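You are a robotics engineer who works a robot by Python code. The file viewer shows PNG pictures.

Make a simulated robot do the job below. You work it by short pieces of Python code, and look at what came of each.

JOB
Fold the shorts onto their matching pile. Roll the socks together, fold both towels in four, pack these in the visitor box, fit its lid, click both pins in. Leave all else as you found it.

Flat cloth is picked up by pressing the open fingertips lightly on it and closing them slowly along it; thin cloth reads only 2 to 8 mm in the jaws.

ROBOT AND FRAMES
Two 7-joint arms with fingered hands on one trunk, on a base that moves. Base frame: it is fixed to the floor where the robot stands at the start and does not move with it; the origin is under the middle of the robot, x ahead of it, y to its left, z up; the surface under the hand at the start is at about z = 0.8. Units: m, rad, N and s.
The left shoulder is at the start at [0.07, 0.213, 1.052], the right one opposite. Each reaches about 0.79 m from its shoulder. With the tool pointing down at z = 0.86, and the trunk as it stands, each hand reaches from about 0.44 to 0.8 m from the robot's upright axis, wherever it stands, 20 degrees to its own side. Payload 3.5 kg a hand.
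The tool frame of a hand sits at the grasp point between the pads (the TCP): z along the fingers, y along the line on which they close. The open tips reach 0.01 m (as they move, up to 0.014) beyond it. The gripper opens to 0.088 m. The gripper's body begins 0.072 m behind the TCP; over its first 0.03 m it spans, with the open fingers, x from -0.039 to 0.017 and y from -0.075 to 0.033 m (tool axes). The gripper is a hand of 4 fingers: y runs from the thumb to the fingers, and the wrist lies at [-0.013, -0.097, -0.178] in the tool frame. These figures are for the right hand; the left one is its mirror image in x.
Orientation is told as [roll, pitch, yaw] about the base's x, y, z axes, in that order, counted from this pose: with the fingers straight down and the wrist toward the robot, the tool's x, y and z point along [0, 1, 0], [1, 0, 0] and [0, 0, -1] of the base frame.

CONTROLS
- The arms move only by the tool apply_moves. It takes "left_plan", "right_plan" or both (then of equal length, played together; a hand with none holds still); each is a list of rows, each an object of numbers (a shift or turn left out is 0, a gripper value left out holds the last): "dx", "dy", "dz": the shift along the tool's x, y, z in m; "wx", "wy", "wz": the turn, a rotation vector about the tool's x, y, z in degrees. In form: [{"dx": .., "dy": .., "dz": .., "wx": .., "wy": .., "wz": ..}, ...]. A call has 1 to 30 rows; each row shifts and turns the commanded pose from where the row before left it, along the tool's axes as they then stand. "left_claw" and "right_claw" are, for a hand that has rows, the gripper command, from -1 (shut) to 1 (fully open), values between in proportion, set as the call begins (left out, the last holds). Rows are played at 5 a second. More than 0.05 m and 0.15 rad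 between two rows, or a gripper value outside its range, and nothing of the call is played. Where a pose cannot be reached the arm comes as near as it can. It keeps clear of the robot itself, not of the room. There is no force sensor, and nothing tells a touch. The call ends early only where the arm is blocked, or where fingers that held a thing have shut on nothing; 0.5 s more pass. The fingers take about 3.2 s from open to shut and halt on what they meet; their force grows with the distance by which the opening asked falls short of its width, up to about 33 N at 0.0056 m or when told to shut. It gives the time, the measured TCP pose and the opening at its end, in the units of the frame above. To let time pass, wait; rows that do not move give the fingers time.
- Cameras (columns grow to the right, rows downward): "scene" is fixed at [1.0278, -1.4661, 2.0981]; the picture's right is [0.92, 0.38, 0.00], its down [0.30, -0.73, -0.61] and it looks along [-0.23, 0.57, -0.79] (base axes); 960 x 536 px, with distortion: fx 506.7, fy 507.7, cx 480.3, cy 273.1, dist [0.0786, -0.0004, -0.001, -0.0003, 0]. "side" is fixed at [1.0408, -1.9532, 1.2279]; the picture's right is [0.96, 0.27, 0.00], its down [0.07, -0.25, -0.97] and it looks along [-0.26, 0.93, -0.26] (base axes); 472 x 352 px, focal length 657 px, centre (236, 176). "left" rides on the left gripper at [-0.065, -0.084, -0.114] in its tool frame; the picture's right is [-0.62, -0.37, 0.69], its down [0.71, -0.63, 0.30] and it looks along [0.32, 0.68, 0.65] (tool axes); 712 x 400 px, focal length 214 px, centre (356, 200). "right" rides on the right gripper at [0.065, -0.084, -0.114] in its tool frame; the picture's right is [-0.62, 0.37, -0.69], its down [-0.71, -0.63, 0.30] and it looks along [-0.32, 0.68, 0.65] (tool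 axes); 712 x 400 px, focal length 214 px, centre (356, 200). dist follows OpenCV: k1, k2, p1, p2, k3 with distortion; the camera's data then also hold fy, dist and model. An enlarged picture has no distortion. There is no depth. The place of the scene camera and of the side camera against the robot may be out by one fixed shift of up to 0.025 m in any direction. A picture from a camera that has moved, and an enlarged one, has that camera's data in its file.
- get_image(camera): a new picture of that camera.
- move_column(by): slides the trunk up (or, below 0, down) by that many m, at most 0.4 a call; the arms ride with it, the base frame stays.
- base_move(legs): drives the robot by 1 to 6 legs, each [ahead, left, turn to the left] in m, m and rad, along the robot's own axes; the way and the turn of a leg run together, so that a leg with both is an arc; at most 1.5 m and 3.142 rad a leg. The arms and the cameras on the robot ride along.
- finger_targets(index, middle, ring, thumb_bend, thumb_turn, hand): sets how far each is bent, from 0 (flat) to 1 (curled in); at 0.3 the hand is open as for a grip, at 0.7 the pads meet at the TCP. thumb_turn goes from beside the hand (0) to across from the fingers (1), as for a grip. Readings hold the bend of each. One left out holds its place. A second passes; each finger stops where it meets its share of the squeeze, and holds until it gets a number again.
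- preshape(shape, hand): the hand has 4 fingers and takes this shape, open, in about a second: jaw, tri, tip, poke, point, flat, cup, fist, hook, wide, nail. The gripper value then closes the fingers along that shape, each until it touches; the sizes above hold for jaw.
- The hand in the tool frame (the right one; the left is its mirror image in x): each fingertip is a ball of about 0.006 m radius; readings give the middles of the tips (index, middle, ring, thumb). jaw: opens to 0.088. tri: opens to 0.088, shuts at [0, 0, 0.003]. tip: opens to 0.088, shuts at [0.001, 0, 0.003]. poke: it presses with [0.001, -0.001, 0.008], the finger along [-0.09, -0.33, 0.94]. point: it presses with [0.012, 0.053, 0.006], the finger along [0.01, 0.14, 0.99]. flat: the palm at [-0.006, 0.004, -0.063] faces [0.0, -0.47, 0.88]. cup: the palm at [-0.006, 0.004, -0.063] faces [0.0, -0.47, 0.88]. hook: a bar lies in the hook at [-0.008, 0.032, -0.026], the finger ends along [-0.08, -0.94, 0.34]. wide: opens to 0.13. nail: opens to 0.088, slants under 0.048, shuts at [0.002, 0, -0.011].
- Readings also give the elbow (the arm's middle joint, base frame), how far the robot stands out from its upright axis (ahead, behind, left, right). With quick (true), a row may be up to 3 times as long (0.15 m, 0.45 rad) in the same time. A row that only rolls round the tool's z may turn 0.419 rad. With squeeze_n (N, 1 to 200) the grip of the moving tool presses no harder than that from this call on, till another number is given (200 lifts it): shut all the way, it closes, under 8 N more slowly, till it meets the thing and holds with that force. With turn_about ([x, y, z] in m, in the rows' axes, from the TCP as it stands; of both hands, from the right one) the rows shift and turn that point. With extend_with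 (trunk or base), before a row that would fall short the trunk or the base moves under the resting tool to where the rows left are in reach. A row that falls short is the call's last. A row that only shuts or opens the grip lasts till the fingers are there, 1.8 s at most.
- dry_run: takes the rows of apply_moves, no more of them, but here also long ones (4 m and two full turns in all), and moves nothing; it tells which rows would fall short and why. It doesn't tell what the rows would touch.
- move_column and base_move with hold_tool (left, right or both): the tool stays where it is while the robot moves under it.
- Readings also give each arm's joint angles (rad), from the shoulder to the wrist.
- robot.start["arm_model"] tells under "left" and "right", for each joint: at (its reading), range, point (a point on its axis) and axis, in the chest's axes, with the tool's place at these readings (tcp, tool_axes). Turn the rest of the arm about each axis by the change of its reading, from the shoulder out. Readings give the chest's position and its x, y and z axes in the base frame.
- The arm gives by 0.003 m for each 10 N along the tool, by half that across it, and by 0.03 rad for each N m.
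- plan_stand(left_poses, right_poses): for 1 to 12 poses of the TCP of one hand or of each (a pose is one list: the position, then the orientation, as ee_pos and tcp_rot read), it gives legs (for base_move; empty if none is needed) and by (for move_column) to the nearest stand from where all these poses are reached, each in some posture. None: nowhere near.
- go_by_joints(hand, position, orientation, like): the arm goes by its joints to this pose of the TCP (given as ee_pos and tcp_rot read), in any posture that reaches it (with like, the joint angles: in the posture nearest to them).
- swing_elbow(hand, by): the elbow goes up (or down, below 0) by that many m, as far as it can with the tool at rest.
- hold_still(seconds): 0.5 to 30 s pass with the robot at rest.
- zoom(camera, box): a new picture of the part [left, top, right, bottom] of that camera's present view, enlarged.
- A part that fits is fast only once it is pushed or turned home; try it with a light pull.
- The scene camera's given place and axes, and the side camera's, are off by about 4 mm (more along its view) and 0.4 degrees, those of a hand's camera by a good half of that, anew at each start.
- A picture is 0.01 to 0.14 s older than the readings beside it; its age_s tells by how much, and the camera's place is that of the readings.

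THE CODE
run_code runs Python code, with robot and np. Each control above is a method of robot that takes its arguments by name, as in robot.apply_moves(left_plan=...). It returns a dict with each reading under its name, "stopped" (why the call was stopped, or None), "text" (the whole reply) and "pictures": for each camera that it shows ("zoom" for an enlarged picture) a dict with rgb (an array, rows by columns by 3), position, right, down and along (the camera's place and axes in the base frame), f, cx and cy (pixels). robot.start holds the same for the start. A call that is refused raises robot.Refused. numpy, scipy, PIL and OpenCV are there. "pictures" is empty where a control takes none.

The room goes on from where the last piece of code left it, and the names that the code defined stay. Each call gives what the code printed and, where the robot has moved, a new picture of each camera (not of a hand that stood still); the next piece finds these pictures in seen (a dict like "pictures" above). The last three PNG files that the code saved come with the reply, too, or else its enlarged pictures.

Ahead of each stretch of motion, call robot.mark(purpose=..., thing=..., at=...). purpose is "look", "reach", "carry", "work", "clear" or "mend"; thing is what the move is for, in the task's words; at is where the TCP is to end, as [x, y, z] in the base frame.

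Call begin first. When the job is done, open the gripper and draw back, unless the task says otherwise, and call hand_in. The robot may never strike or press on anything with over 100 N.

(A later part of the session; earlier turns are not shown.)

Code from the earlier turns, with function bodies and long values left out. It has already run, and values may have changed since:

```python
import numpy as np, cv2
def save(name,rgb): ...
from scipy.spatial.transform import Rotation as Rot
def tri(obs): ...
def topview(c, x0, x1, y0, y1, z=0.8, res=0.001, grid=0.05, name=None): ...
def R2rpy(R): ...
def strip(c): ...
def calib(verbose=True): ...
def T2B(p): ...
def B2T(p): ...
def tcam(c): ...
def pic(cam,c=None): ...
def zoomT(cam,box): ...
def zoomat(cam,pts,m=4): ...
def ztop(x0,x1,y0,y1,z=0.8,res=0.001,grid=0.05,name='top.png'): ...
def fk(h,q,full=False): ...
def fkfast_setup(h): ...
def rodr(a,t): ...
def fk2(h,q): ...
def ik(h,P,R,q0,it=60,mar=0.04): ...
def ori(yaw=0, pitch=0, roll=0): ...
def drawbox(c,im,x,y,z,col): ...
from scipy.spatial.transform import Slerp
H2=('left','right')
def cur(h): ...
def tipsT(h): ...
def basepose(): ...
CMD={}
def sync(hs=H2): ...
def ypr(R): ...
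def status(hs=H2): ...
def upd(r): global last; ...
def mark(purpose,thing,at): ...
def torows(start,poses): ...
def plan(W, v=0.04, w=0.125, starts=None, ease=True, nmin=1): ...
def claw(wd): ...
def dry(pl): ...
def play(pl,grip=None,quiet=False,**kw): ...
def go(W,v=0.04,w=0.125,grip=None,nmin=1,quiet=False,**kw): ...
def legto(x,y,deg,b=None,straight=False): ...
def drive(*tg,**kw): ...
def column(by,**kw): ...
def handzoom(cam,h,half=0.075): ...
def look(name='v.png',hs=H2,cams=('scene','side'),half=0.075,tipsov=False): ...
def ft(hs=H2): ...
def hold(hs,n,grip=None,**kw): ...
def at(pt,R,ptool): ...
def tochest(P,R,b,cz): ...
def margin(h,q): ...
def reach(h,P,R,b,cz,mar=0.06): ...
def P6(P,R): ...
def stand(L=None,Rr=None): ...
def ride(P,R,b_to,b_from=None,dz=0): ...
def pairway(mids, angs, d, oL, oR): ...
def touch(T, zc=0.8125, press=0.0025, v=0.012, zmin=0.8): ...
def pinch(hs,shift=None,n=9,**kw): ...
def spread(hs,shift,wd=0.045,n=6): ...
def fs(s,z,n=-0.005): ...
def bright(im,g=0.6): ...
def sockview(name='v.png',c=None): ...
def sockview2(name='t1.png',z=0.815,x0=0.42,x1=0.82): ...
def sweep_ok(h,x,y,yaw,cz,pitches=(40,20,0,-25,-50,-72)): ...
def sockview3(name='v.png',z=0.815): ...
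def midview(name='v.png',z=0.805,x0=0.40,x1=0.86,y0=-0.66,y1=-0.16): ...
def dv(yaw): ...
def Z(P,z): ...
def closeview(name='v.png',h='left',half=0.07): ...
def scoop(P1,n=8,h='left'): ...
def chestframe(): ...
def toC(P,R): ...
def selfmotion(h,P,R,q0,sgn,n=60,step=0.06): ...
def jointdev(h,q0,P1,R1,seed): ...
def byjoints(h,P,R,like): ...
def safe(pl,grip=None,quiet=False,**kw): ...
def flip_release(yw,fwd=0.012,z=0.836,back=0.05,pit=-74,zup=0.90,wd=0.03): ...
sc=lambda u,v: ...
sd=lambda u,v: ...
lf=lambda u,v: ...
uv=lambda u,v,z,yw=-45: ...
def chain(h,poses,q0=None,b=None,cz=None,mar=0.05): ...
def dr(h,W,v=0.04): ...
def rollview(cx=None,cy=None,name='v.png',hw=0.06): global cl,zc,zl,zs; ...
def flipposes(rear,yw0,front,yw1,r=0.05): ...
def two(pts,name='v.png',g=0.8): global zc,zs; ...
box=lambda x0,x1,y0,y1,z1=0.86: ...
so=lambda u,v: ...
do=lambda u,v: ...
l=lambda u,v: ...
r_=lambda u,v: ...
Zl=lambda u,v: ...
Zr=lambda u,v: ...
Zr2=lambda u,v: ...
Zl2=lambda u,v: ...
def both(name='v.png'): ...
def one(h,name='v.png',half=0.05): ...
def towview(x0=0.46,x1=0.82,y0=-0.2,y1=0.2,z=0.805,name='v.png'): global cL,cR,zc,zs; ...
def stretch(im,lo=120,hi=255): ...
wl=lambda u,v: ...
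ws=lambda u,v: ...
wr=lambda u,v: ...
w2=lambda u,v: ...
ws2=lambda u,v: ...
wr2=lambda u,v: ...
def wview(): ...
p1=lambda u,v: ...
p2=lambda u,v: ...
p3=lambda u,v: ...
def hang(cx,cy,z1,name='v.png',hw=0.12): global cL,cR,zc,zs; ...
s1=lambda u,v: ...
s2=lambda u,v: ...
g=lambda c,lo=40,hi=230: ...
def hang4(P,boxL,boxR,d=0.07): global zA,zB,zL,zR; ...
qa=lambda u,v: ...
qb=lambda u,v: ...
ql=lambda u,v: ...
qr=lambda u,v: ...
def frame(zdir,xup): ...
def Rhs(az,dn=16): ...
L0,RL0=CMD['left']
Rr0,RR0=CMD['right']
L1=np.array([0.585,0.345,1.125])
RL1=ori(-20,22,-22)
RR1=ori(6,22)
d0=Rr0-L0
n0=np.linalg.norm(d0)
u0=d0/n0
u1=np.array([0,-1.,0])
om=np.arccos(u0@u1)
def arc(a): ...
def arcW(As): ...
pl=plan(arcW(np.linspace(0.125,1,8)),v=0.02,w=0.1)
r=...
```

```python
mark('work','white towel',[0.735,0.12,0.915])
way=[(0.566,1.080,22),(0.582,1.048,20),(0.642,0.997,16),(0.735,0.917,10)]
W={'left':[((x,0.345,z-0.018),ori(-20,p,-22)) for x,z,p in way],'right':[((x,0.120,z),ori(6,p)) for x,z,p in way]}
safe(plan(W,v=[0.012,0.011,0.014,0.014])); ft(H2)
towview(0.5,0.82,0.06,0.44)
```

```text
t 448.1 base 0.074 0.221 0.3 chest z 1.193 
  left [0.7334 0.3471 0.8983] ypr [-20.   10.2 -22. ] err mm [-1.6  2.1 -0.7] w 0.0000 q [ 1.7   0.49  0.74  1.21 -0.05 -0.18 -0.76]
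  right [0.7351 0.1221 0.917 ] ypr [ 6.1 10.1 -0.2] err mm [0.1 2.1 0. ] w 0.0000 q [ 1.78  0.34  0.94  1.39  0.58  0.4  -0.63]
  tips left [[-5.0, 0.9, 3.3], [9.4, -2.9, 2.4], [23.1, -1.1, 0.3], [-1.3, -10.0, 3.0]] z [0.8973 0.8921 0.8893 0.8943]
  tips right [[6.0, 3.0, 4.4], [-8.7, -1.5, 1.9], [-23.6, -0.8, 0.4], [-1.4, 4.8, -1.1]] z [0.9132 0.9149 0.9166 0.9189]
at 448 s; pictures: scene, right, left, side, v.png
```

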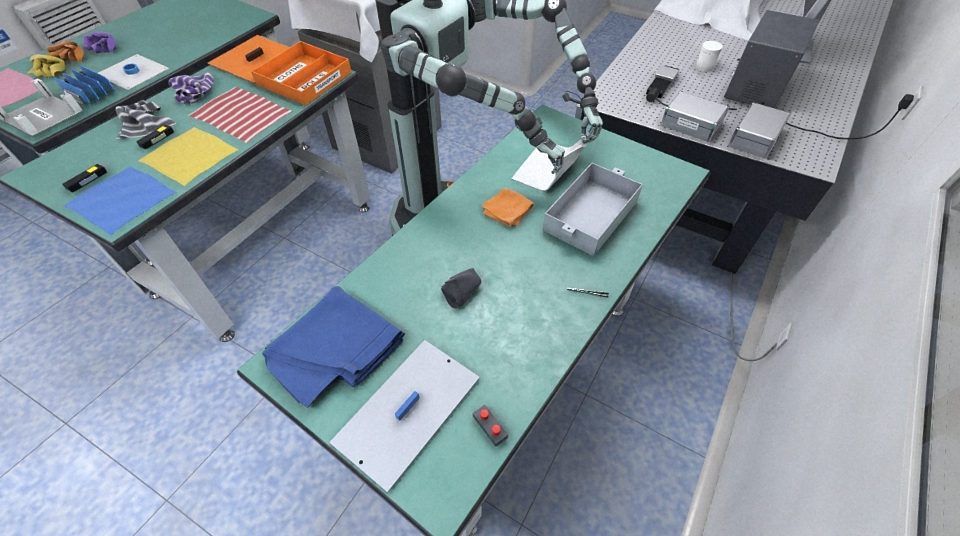

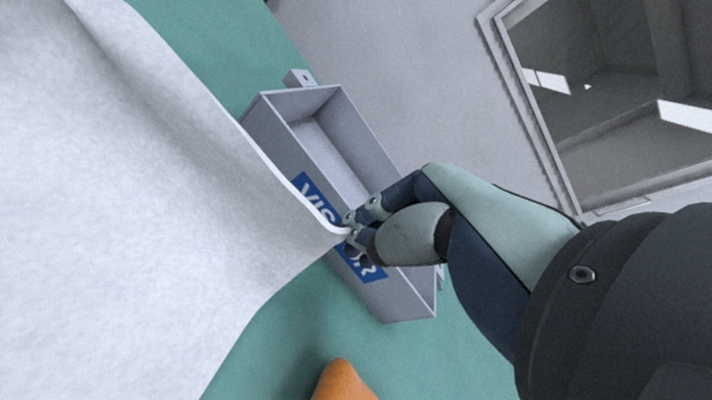

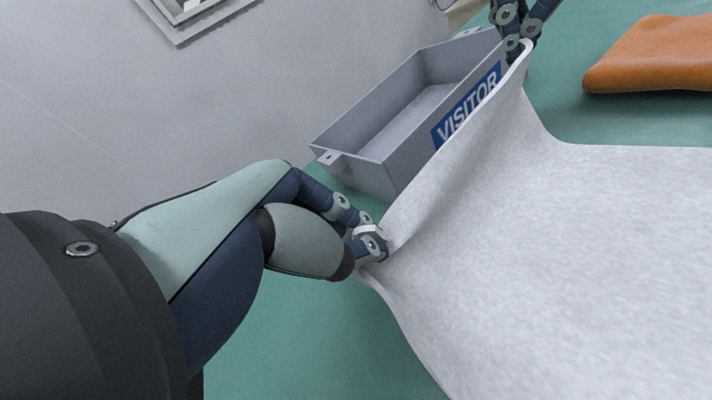

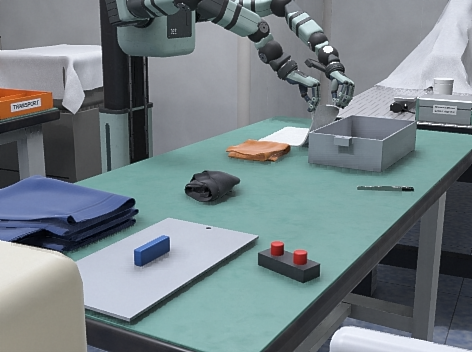

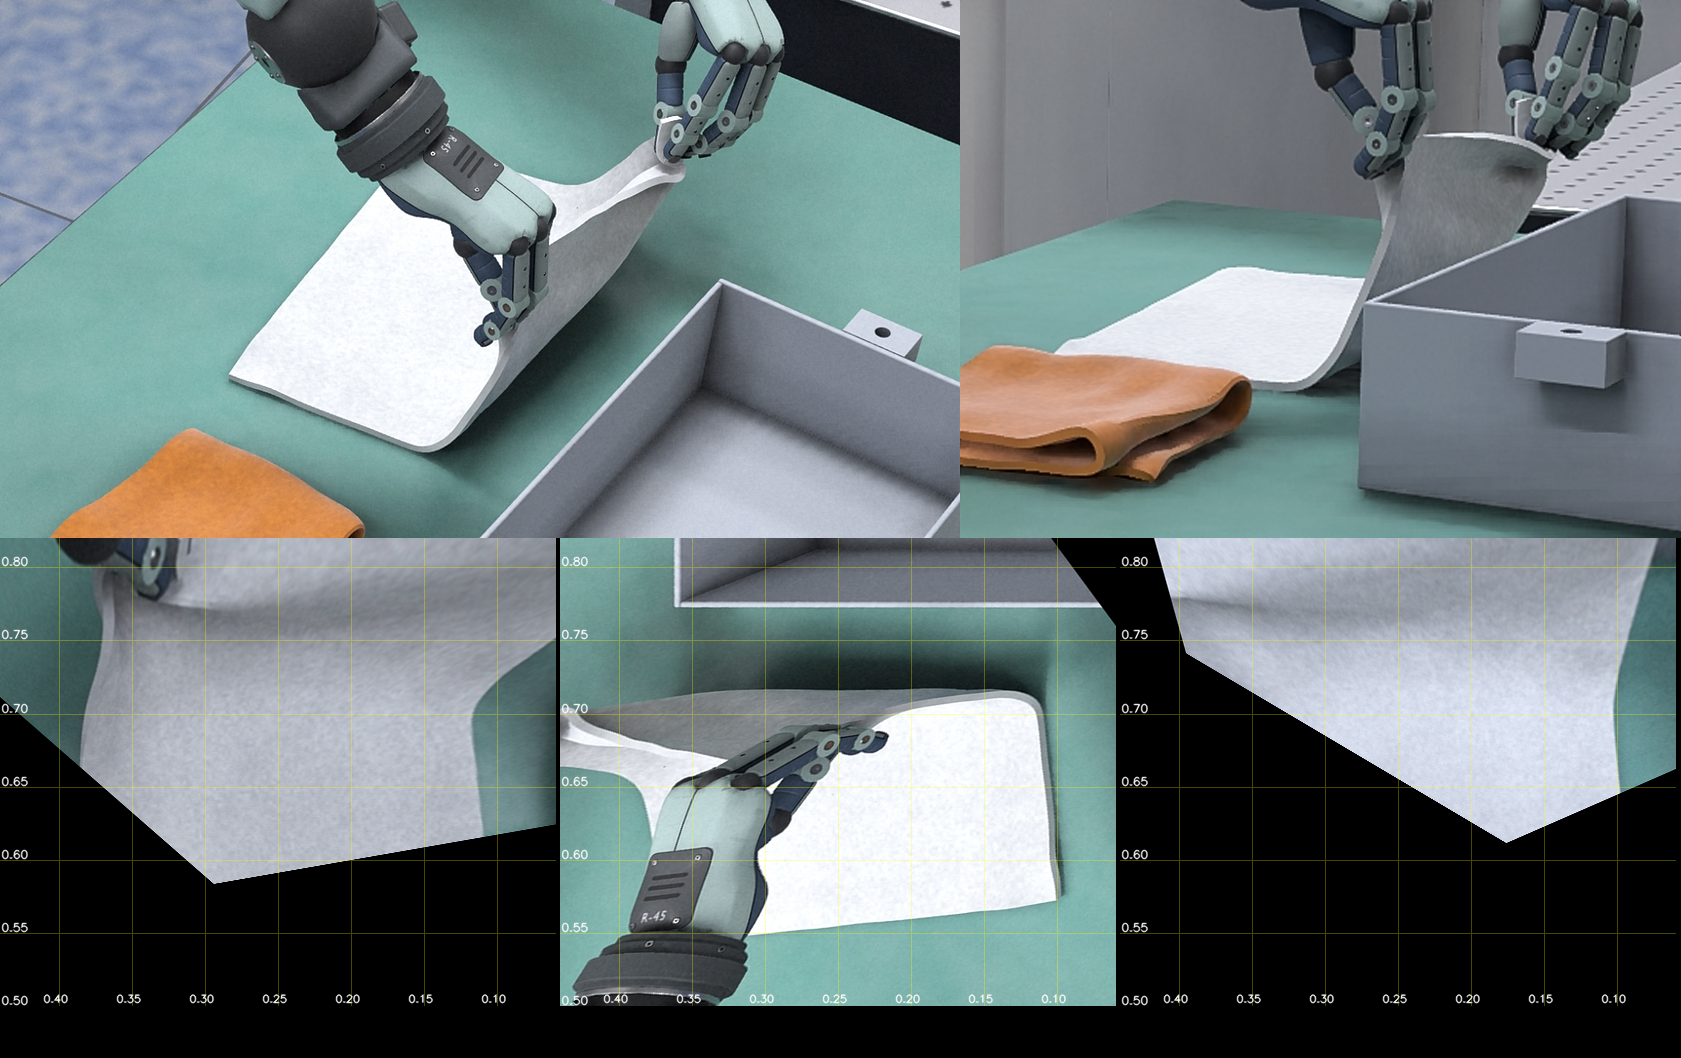

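```python
L1=np.array([0.572,0.346]); R1=np.array([0.581,0.104]); L0=CMD['left'][0][:2].copy(); R0_=CMD['right'][0][:2].copy()
mark('work','white towel',[R1[0],R1[1],0.82])
way=[(0.27,0.912,16),(0.60,0.885,24),(0.85,0.852,30),(0.98,0.829,33)]
W={'left':[(np.append(L0+(L1-L0)*a,z-0.018*(1-a)),ori(-20-32*a,p,-22*(1-a))) for a,z,p in way],'right':[(np.append(R0_+(R1-R0_)*a,z),ori(6+22*a,p-3*a)) for a,z,p in way]}
safe(plan(W,v=[0.014,0.016,0.014,0.01])); ft(H2)
towview(0.48,0.78,0.05,0.43)
```

```text
t 451.6 base 0.074 0.221 0.3 chest z 1.193 
  left [0.5731 0.3473 0.8284] ypr [-51.4  32.9  -0.6] err mm [-2.1  1.3 -0.2] w 0.0000 q [ 1.49  0.75  0.51  1.69 -0.76  0.02 -1.73]
  right [0.5838 0.1061 0.8297] ypr [27.5 30.   0. ] err mm [-0.2  1.8  0.7] w 0.0000 q [ 1.5   0.64  0.48  1.88 -0.85  0.65 -1.7 ]
  tips left [[-5.0, 0.9, 3.3], [9.4, -2.9, 2.4], [23.1, -1.1, 0.3], [-2.2, -8.4, 3.1]] z [0.8262 0.8247 0.8274 0.8212]
  tips right [[6.0, 3.0, 4.4], [-8.7, -1.5, 1.9], [-23.6, -0.8, 0.4], [-1.4, 4.8, -1.1]] z [0.8274 0.8273 0.829  0.8331]
at 452 s; pictures: scene, right, left, side, v.png
```

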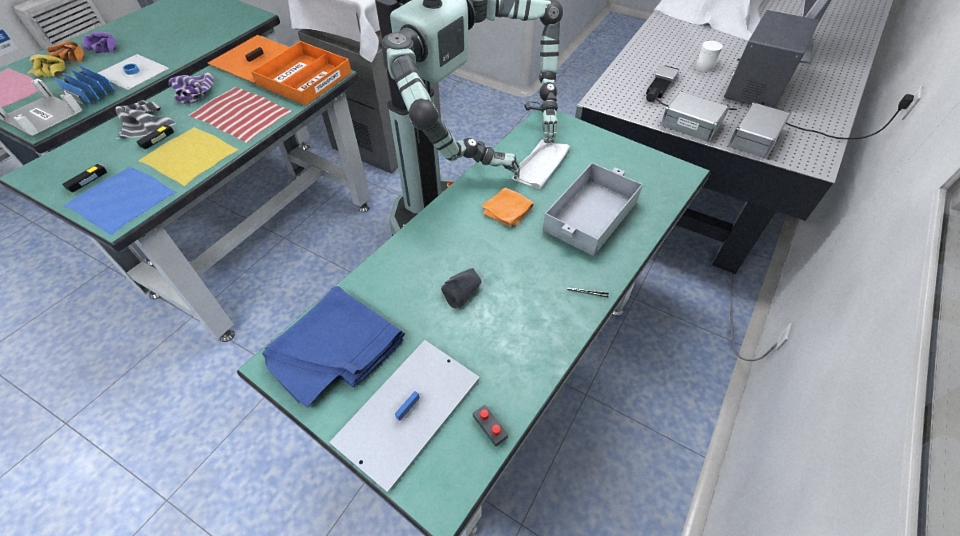

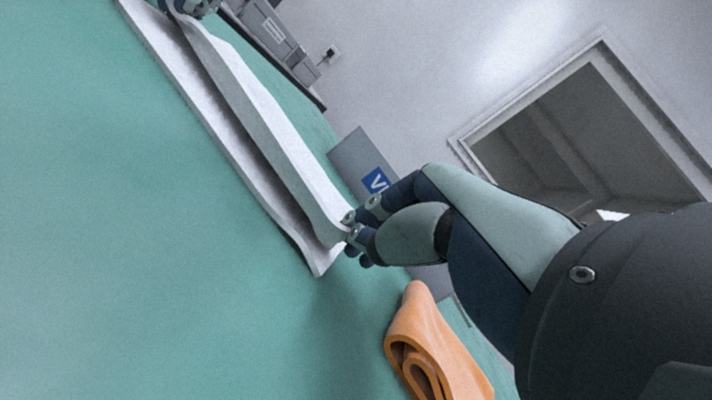

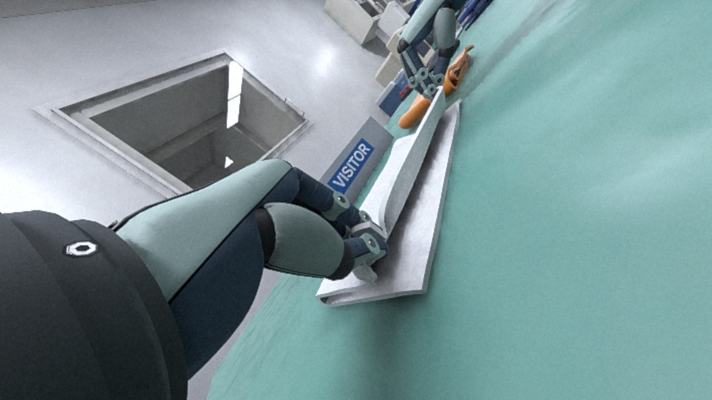

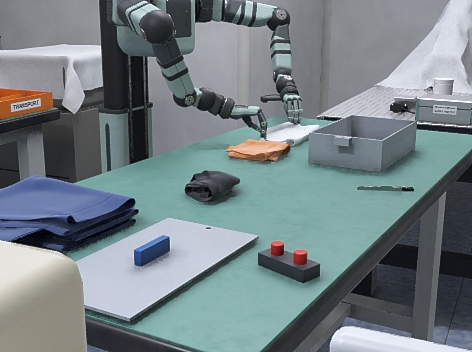

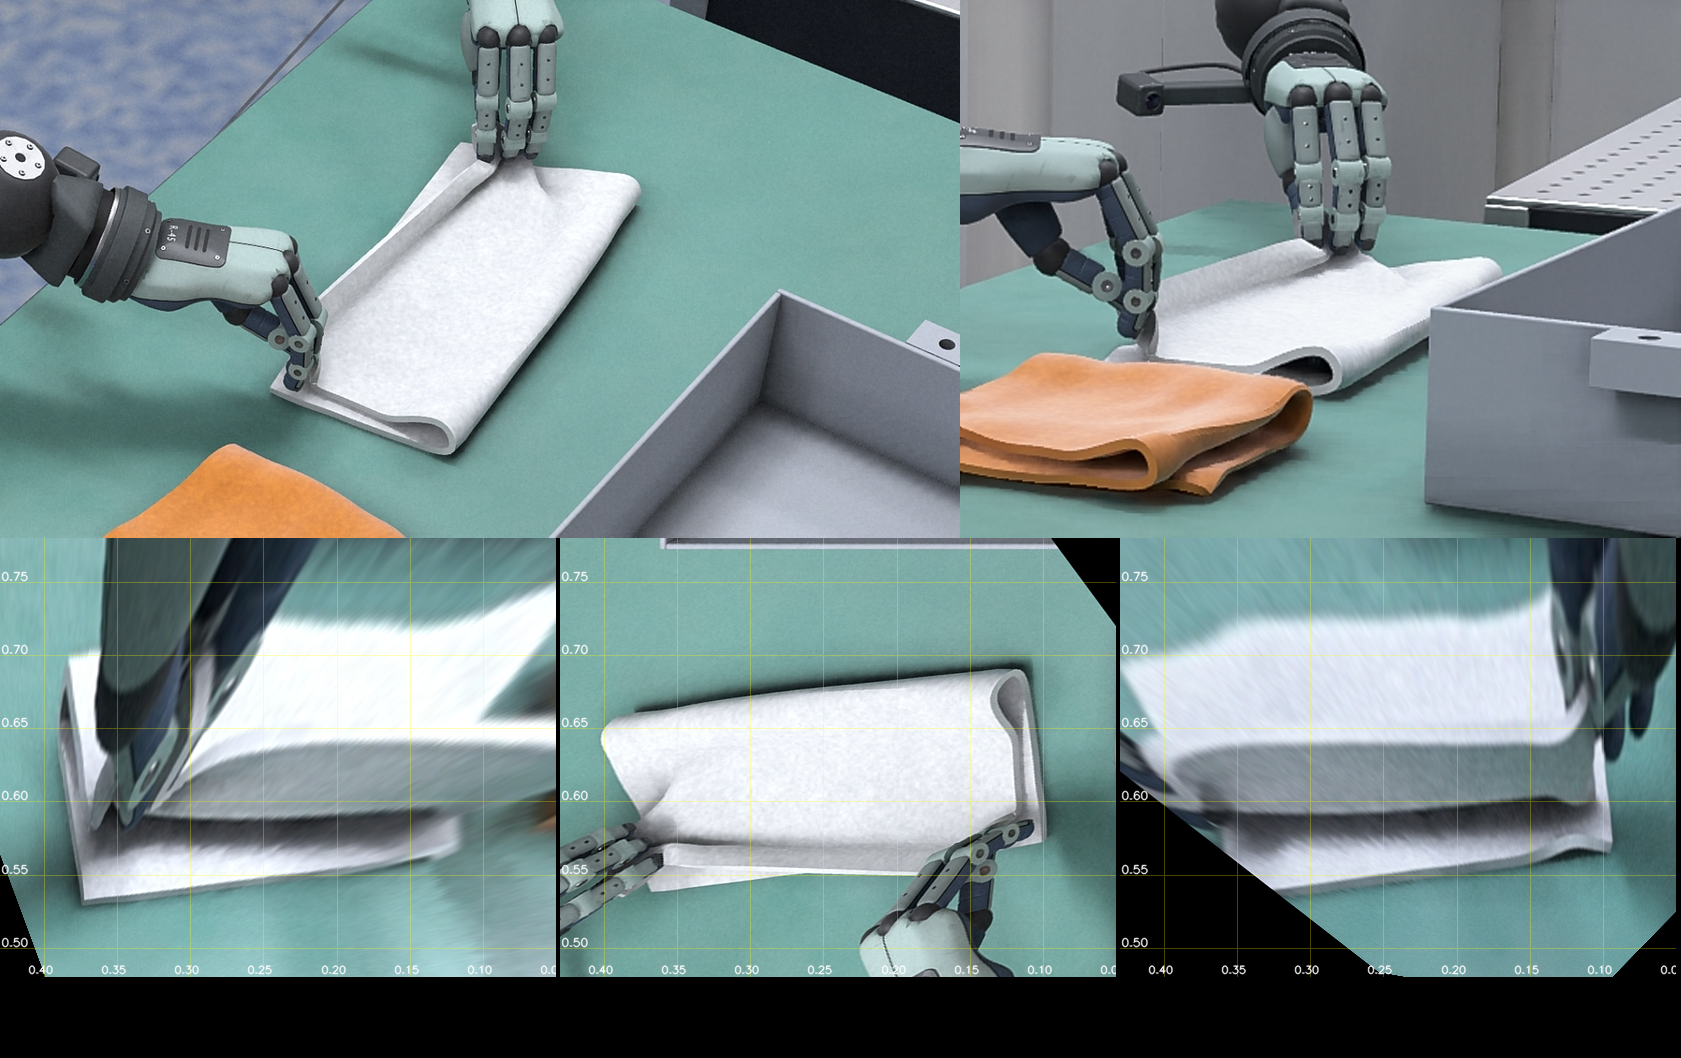

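```python
Lp=np.array([0.563,0.349,0.822]); Rp=np.array([0.576,0.099,0.821])
safe(plan({'left':[(Lp,ori(-48,36))],'right':[(Rp,ori(27,33))]},v=0.004),quiet=True)
mark('clear','white towel',Lp+[-0.04,0.03,0.08])
rel=[(0.001,0.003,0),(0.012,0.006,0),(0.032,0.012,-2),(0.037,0.085,-20)]
W={'left':[(Lp-dv(-45)*d+[0,0,z],ori(-48,36+p)) for d,z,p in rel],'right':[(Rp-dv(30)*d+[0,0,z],ori(27,33+p)) for d,z,p in rel]}
safe(plan(W,v=[0.0009,0.005,0.009,0.025]),grip={'left':0.026,'right':0.026})
towview(0.48,0.78,0.05,0.43,z=0.809)
```

```text
t 457.2 base 0.074 0.221 0.3 chest z 1.193 
  left [0.5366 0.3765 0.9071] ypr [-47.9  16.    0.2] err mm [-0.2  1.4  0.1] w 0.0288 q [ 2.09  0.86  0.33  2.13 -0.24  0.2  -1.55]
  right [0.5439 0.0816 0.9069] ypr [27.  13.1  0.2] err mm [-0.1  1.1  0.9] w 0.0251 q [ 2.09  0.7   0.39  2.23 -0.09  0.65 -1.12]
at 457 s; pictures: scene, right, left, side, v.png
```

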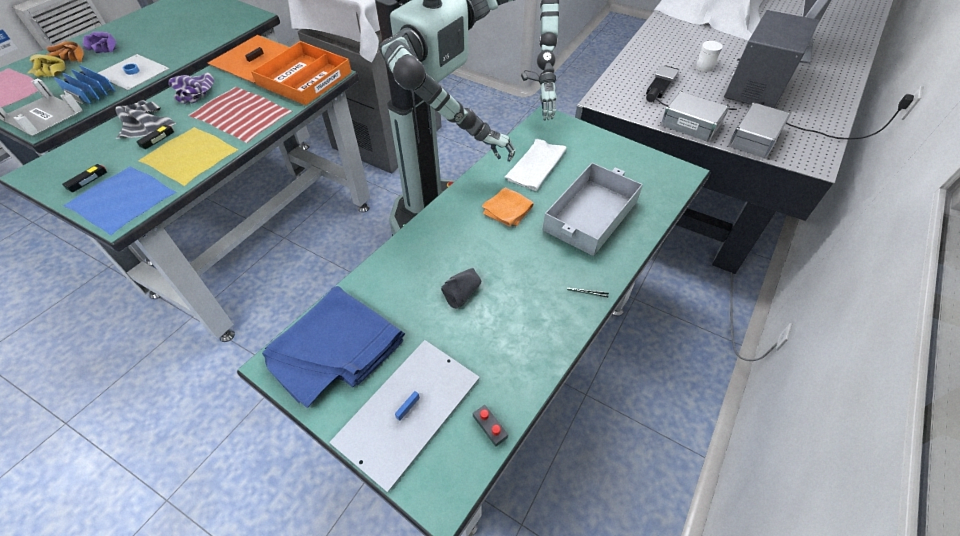

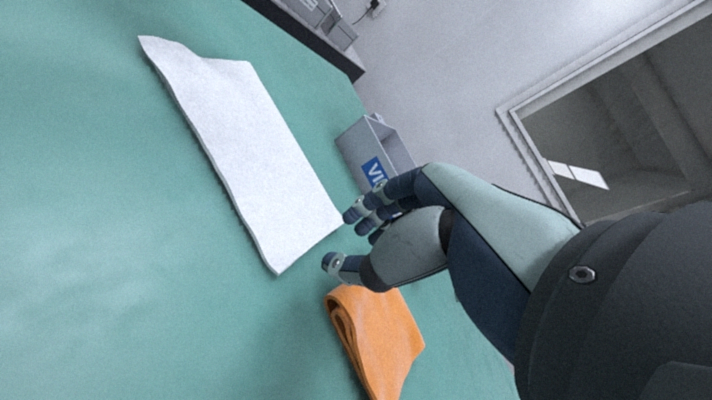

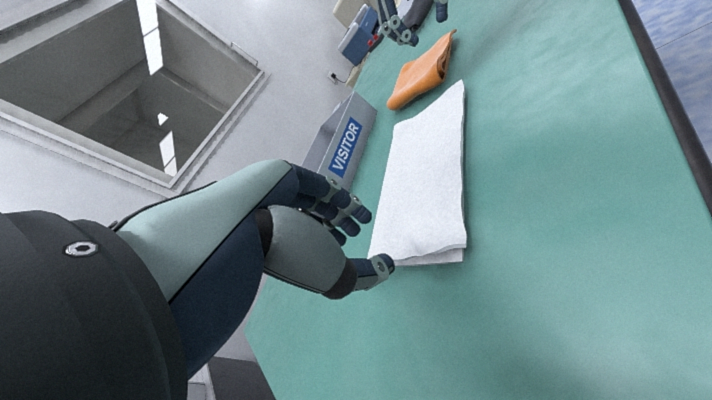

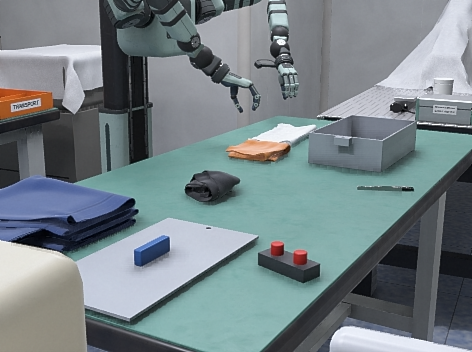

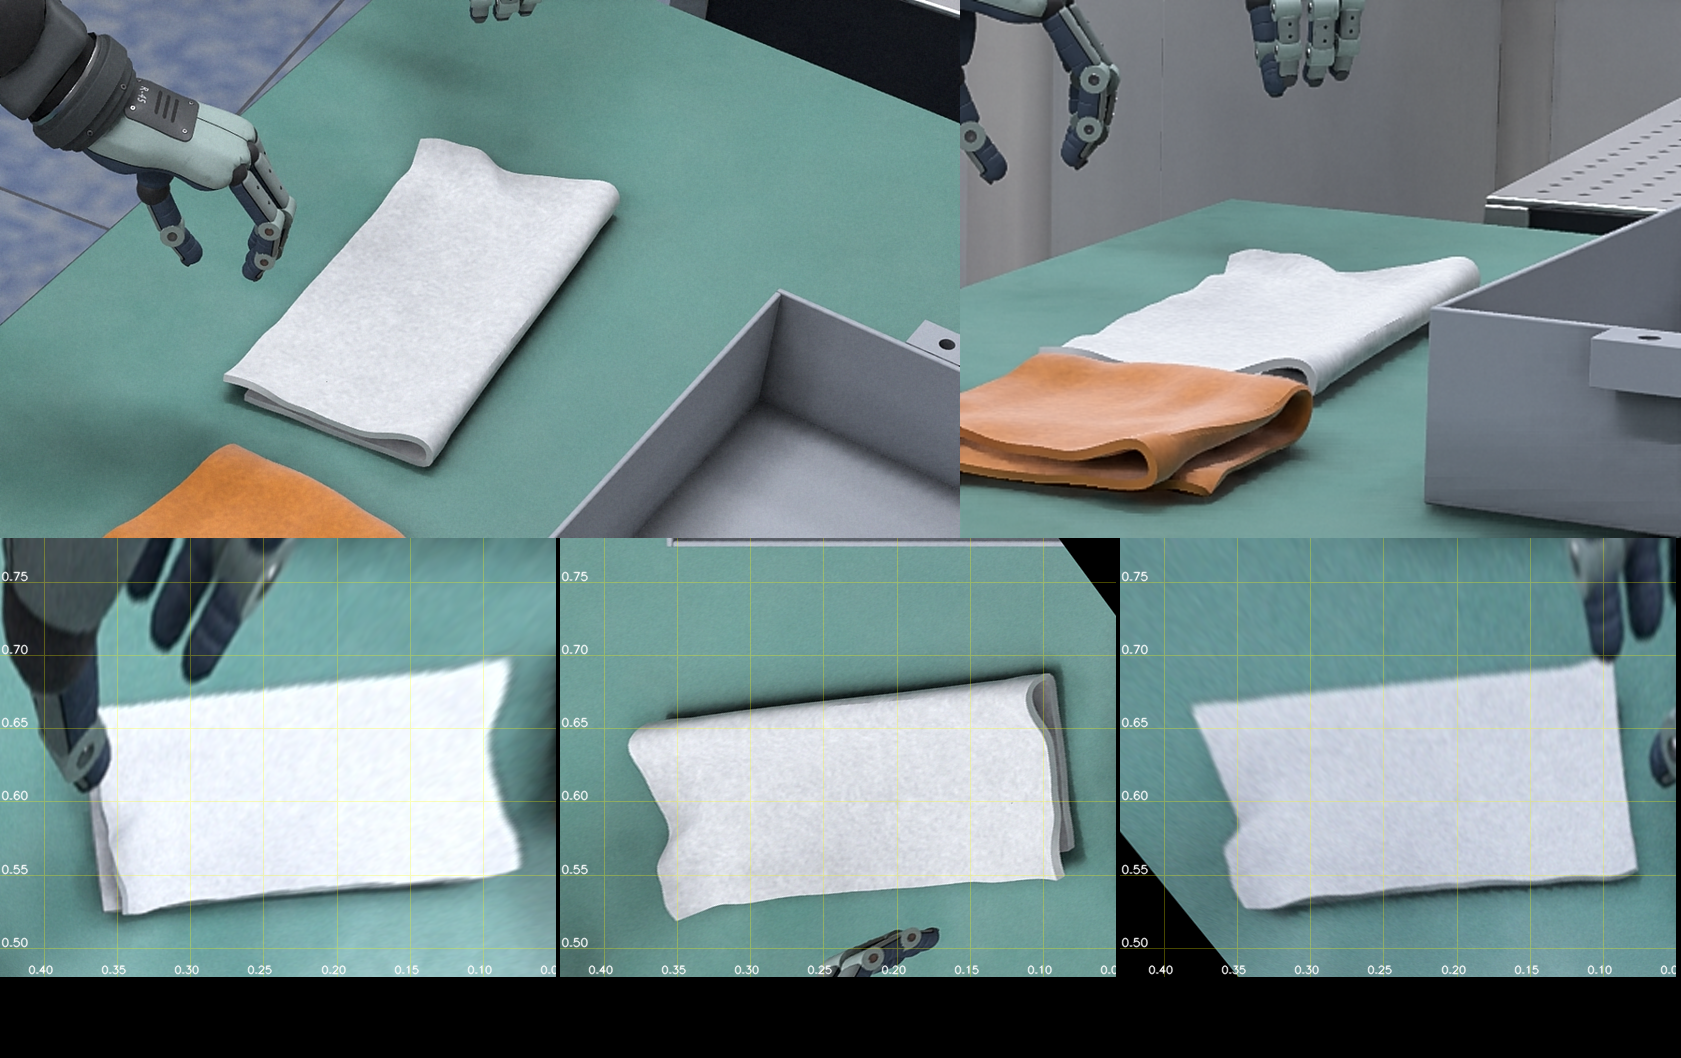

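```python
yw=96.5; f=dv(yw); G=np.array([0.604,0.219,0])
seq=[(Z(G,0.89),ori(yw,0)),(Z(G,0.815),ori(yw,0)),(Z(G-f*0.03,0.90),ori(yw,-10)),(Z(G-f*0.06,0.94),ori(yw,-30)),(Z(G-f*0.01,0.905),ori(yw,-42)),(Z(G+f*0.075,0.832),ori(yw,-55)),(Z(G+f*0.125,0.845),ori(yw,-45))]
for b in [(0.15,0.22,15),(0.14,0.22,25),(0.12,0.25,20)]:
    print(b,np.hypot(b[0]-0.495,b[1]-0.38).round(3))
    for q,e in chain('right',seq,[1.94,0.24,0.68,1.7,0.07,-0.33,-1.56],b,1.193): print('  ',q.round(2),round(e,4))
```

```text
(0.15, 0.22, 15) 0.38
   [ 2.05  0.58  0.49  1.9   0.05 -0.28 -1.69] 0.0
   [ 1.81  0.53  0.48  1.76 -0.04 -0.22 -1.77] 0.0001
   [ 2.15  0.52  0.45  1.93  0.19 -0.3  -1.64] 0.0
   [ 2.31  0.3   0.45  1.93  0.44 -0.41 -1.51] 0.0
   [ 2.15 -0.02  0.53  1.74  0.56 -0.46 -1.35] 0.0
   [ 1.59 -0.35  0.81  0.92  1.27 -0.43 -1.73] 0.0002
   [ 1.63 -0.33  0.93  0.94  1.19 -0.41 -1.7 ] 0.0
(0.14, 0.22, 25) 0.389
   [ 2.17  0.82  0.33  2.    0.09 -0.24 -1.75] 0.0
   [ 1.89  0.77  0.37  1.86 -0.04 -0.17 -1.83] 0.0002
   [ 2.28  0.75  0.29  2.03  0.24 -0.25 -1.7 ] 0.0
   [ 2.4   0.51  0.31  2.05  0.49 -0.34 -1.54] 0.0
   [ 2.19  0.2   0.44  1.88  0.59 -0.37 -1.35] 0.0
   [ 1.84 -0.24  0.44  1.35  0.74 -0.59 -1.26] 0.0002
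   [ 1.88 -0.19  0.54  1.35  0.67 -0.55 -1.23] 0.0
(0.12, 0.25, 20) 0.397
   [ 2.12  0.75  0.36  1.87  0.06 -0.36 -1.78] 0.0
   [ 1.86  0.7   0.4   1.73 -0.05 -0.3  -1.84] 0.0002
   [ 2.22  0.68  0.31  1.9   0.2  -0.36 -1.75] 0.0
   [ 2.36  0.45  0.31  1.92  0.45 -0.42 -1.63] 0.0
   [ 2.17  0.15  0.41  1.78  0.56 -0.42 -1.44] 0.0
   [ 1.82 -0.28  0.4   1.28  0.72 -0.62 -1.35] 0.0002
   [ 1.87 -0.23  0.5   1.28  0.65 -0.59 -1.32] 0.0
at 457 s; pictures: none, as the robot has not moved
```

```python
mark('reach','white towel',Z(G,0.815))
drive((0.14,0.22,25))
Lc=CMD['left']
safe(plan({'left':[(Lc[0]+[0,0,0.07],ori(-15,5))],'right':[(Z(G,0.885),ori(yw,0))]},v=0.03),grip={'right':0.06})
cR=pic('right'); zc=zoomat('scene',box(0.52,0.70,0.07,0.39,0.83),m=0)
save('v.png',np.hstack([topview(c,0.50,0.72,0.05,0.39,z=0.811,res=0.0004,grid=0.02) for c in (cR,zc)]))
```

```text
t 459.5 base 0.145 0.220 25.1 chest z 1.193 
  left [0.4946 0.5544 0.9075] ypr [-22.9  16.    0.1] err mm [0. 0. 0.] w 0.0288 q [ 2.09  0.86  0.33  2.13 -0.24  0.2  -1.55]
  right [0.6265 0.2906 0.9068] ypr [52.  13.2  0.2] err mm [0. 0. 0.] w 0.0251 q [ 2.09  0.7   0.39  2.23 -0.09  0.65 -1.12]
t 462.1 base 0.145 0.220 25.1 chest z 1.193 
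  left [0.4944 0.5546 0.9766] ypr [-14.9   4.9  -0.1] err mm [-0.2  0.3 -0.9] w 0.0288 q [ 2.44  0.7   0.36  2.22  0.14  0.17 -1.04]
  right [0.6036 0.2193 0.8839] ypr [96.6 -0.   0. ] err mm [-0.4  0.3 -1.1] w 0.0605 q [ 2.22  0.7   0.16  2.03 -0.11 -0.21 -1.7 ]
at 462 s; pictures: scene, right, left, side, v.png
```

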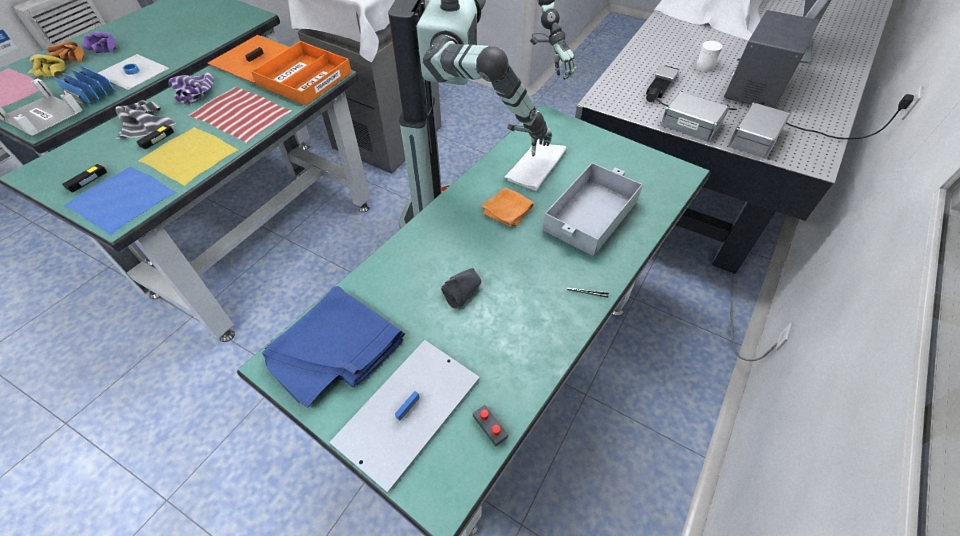

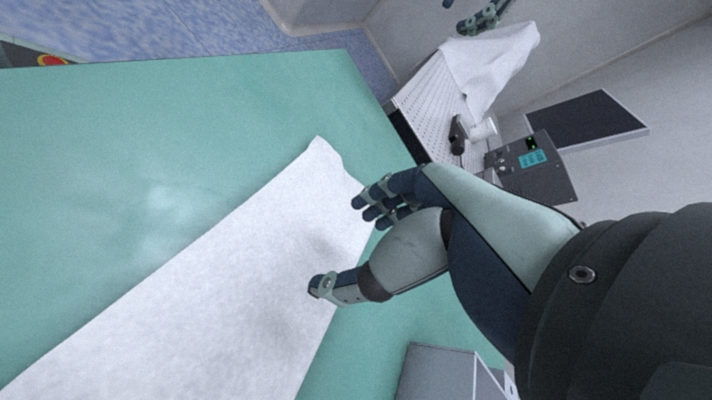

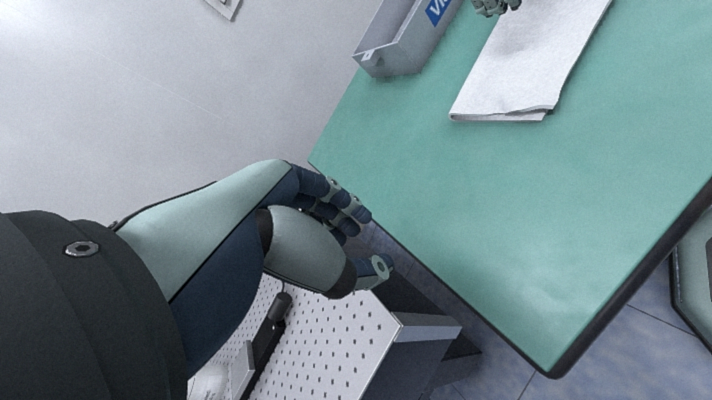

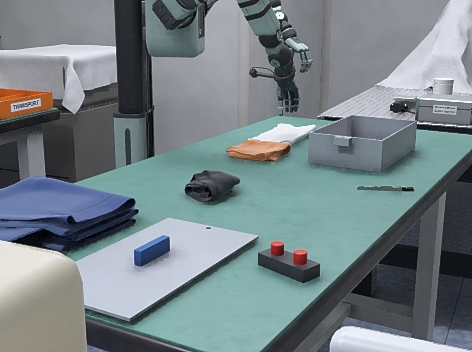

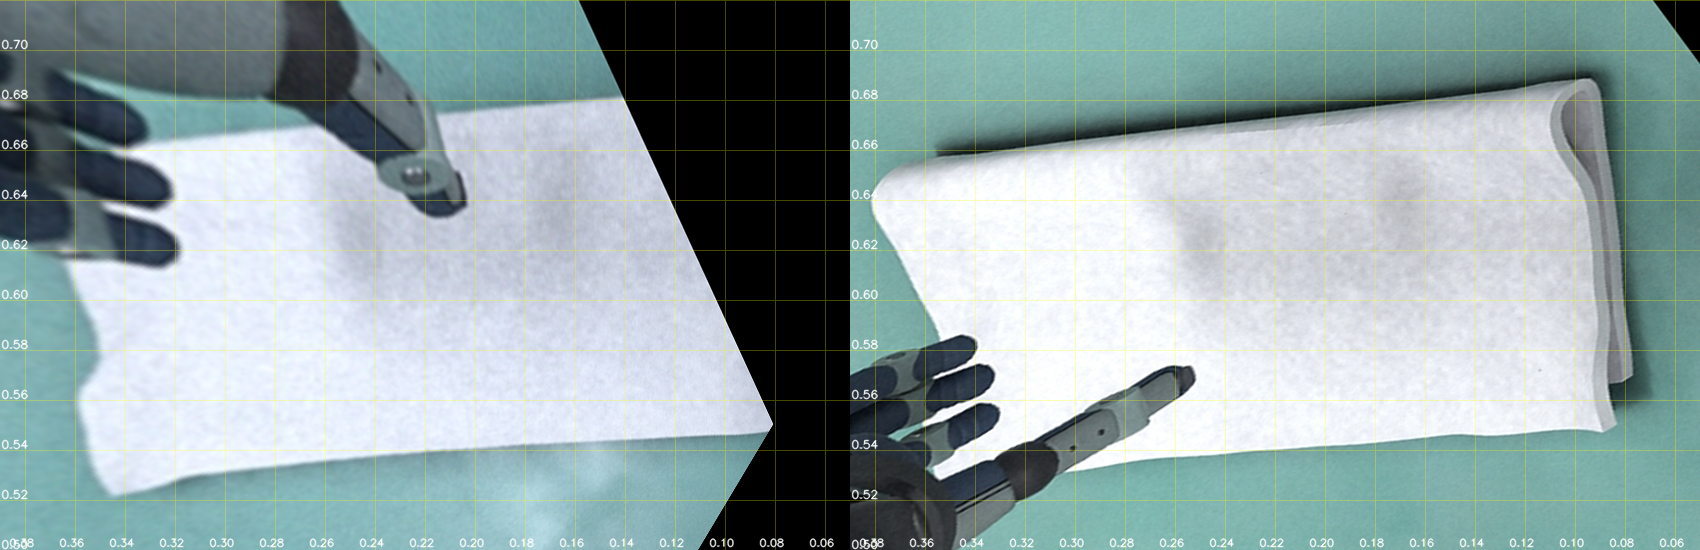

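```python
G=np.array([0.604,0.2165,0])
touch({'right':G[:2]},zc=0.816,press=0.003,v=0.016)
pinch(['right'],{'right':(0,0,0.0005)},n=11)
towview(0.48,0.76,0.05,0.41,z=0.81)
```

```text
t 464.4 base 0.145 0.220 25.1 chest z 1.193 
  right [0.6043 0.2181 0.8155] ypr [96.6 -0.  -0.1] err mm [0.3 1.6 1.5] w 0.0603 q [ 1.95  0.69  0.22  1.9  -0.18 -0.15 -1.78]
  tips right [[4.8, 35.8, 4.1], [-9.9, 35.0, 2.9], [-23.1, 36.1, -0.5], [0.2, -37.1, 3.1]] z [0.8114 0.8126 0.816  0.8124]
t 469.9 base 0.145 0.220 25.1 chest z 1.193 
  right [0.6037 0.2184 0.8165] ypr [96.6 -0.  -0.1] err mm [-0.3  1.9  2. ] w 0.0000 q [ 1.95  0.69  0.22  1.9  -0.18 -0.15 -1.78]
  tips right [[5.5, 2.9, 4.0], [-9.7, 3.1, 4.0], [-24.0, -0.4, 2.0], [0.0, -13.4, 3.0]] z [0.8125 0.8125 0.8145 0.8135]
at 470 s; pictures: scene, right, side, v.png
```

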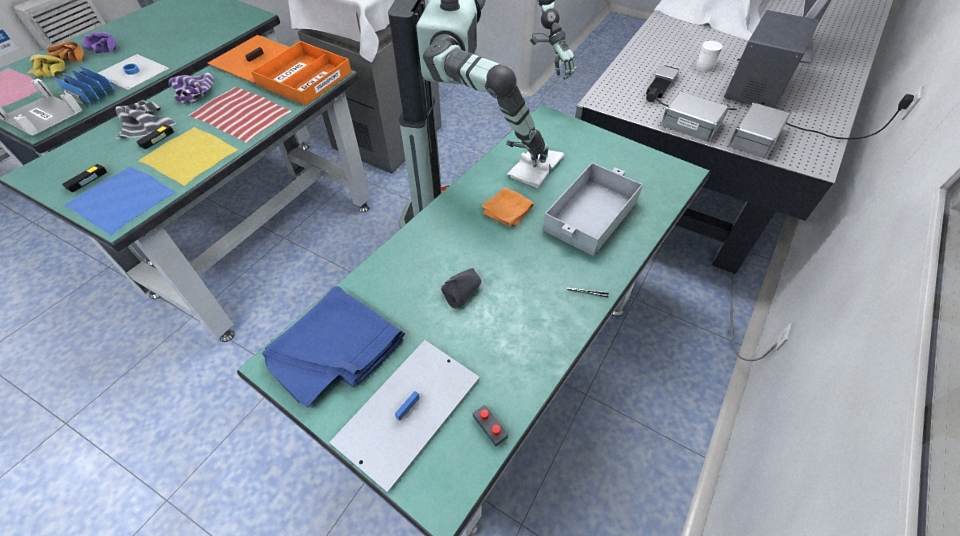

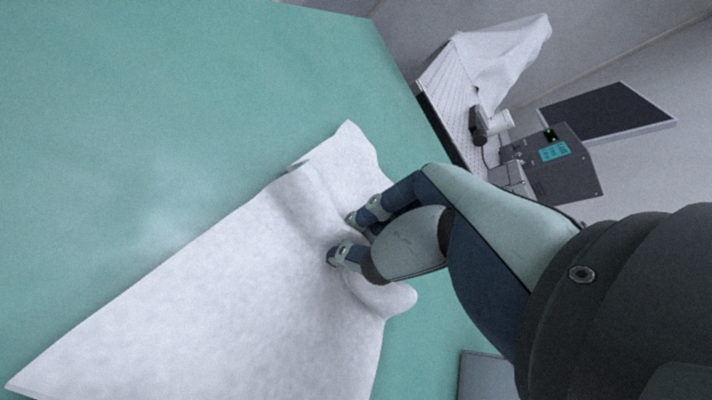

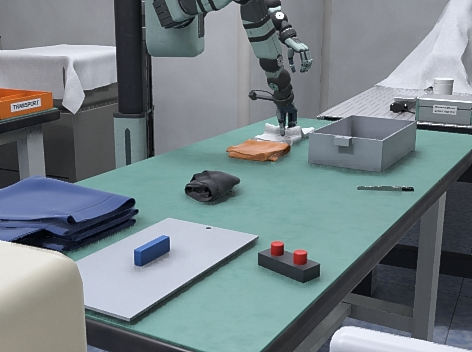

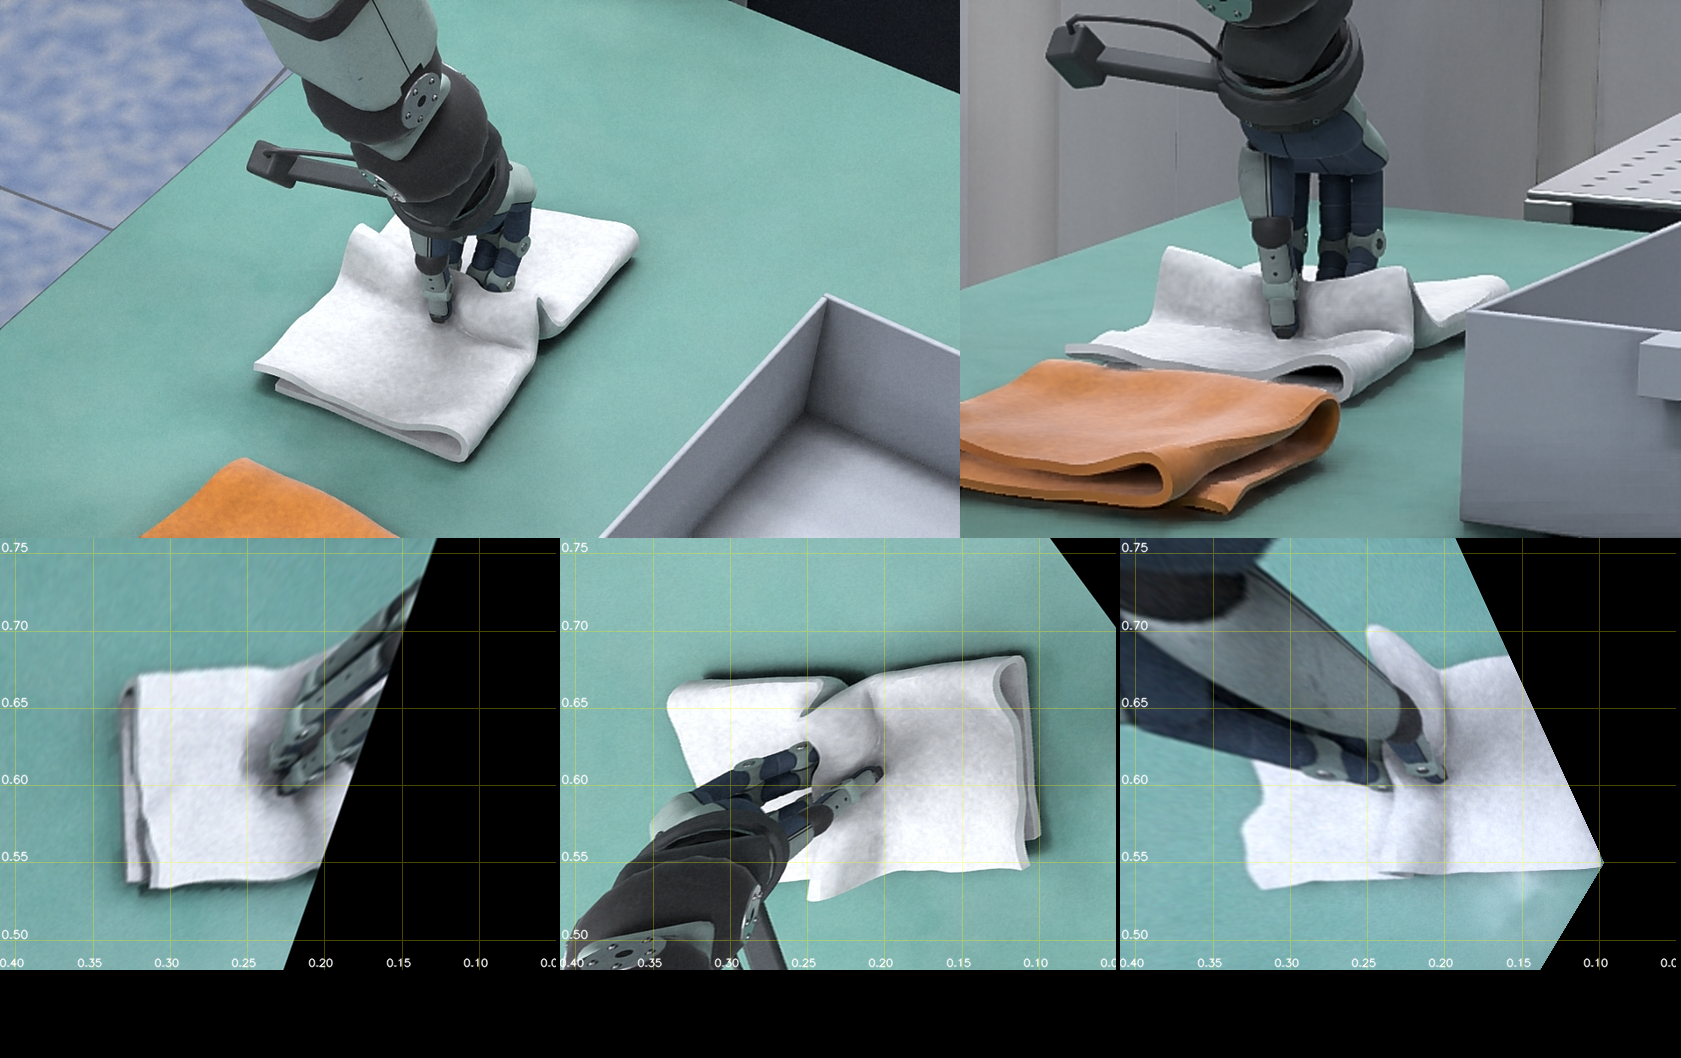

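```python
mark('work','white towel',Z(G+f*0.085,0.832))
safe(plan({'right':[(Z(G,0.85),ori(yw,-2)),(Z(G-f*0.015,0.90),ori(yw,-10)),(Z(G-f*0.045,0.947),ori(yw,-25))]},v=0.014)); ft(['right'])
zc,zs=two([[x,y,z] for x in(0.53,0.69) for y in(0.10,0.24) for z in(0.8,0.98)],'v.png')
```

```text
t 472.8 base 0.145 0.220 25.1 chest z 1.193 
  right [0.6092 0.1727 0.9463] ypr [ 96.5 -25.1   0.1] err mm [ 0.1  0.9 -0.7] w 0.0000 q [ 2.49  0.41  0.14  2.1   0.22 -0.35 -1.47]
  tips right [[5.3, 1.8, 3.4], [-8.9, 0.8, 4.1], [-24.0, -0.4, 2.0], [0.3, -15.2, 2.5]] z [0.9425 0.9422 0.9446 0.9505]
at 473 s; pictures: scene, right, side, v.png
```

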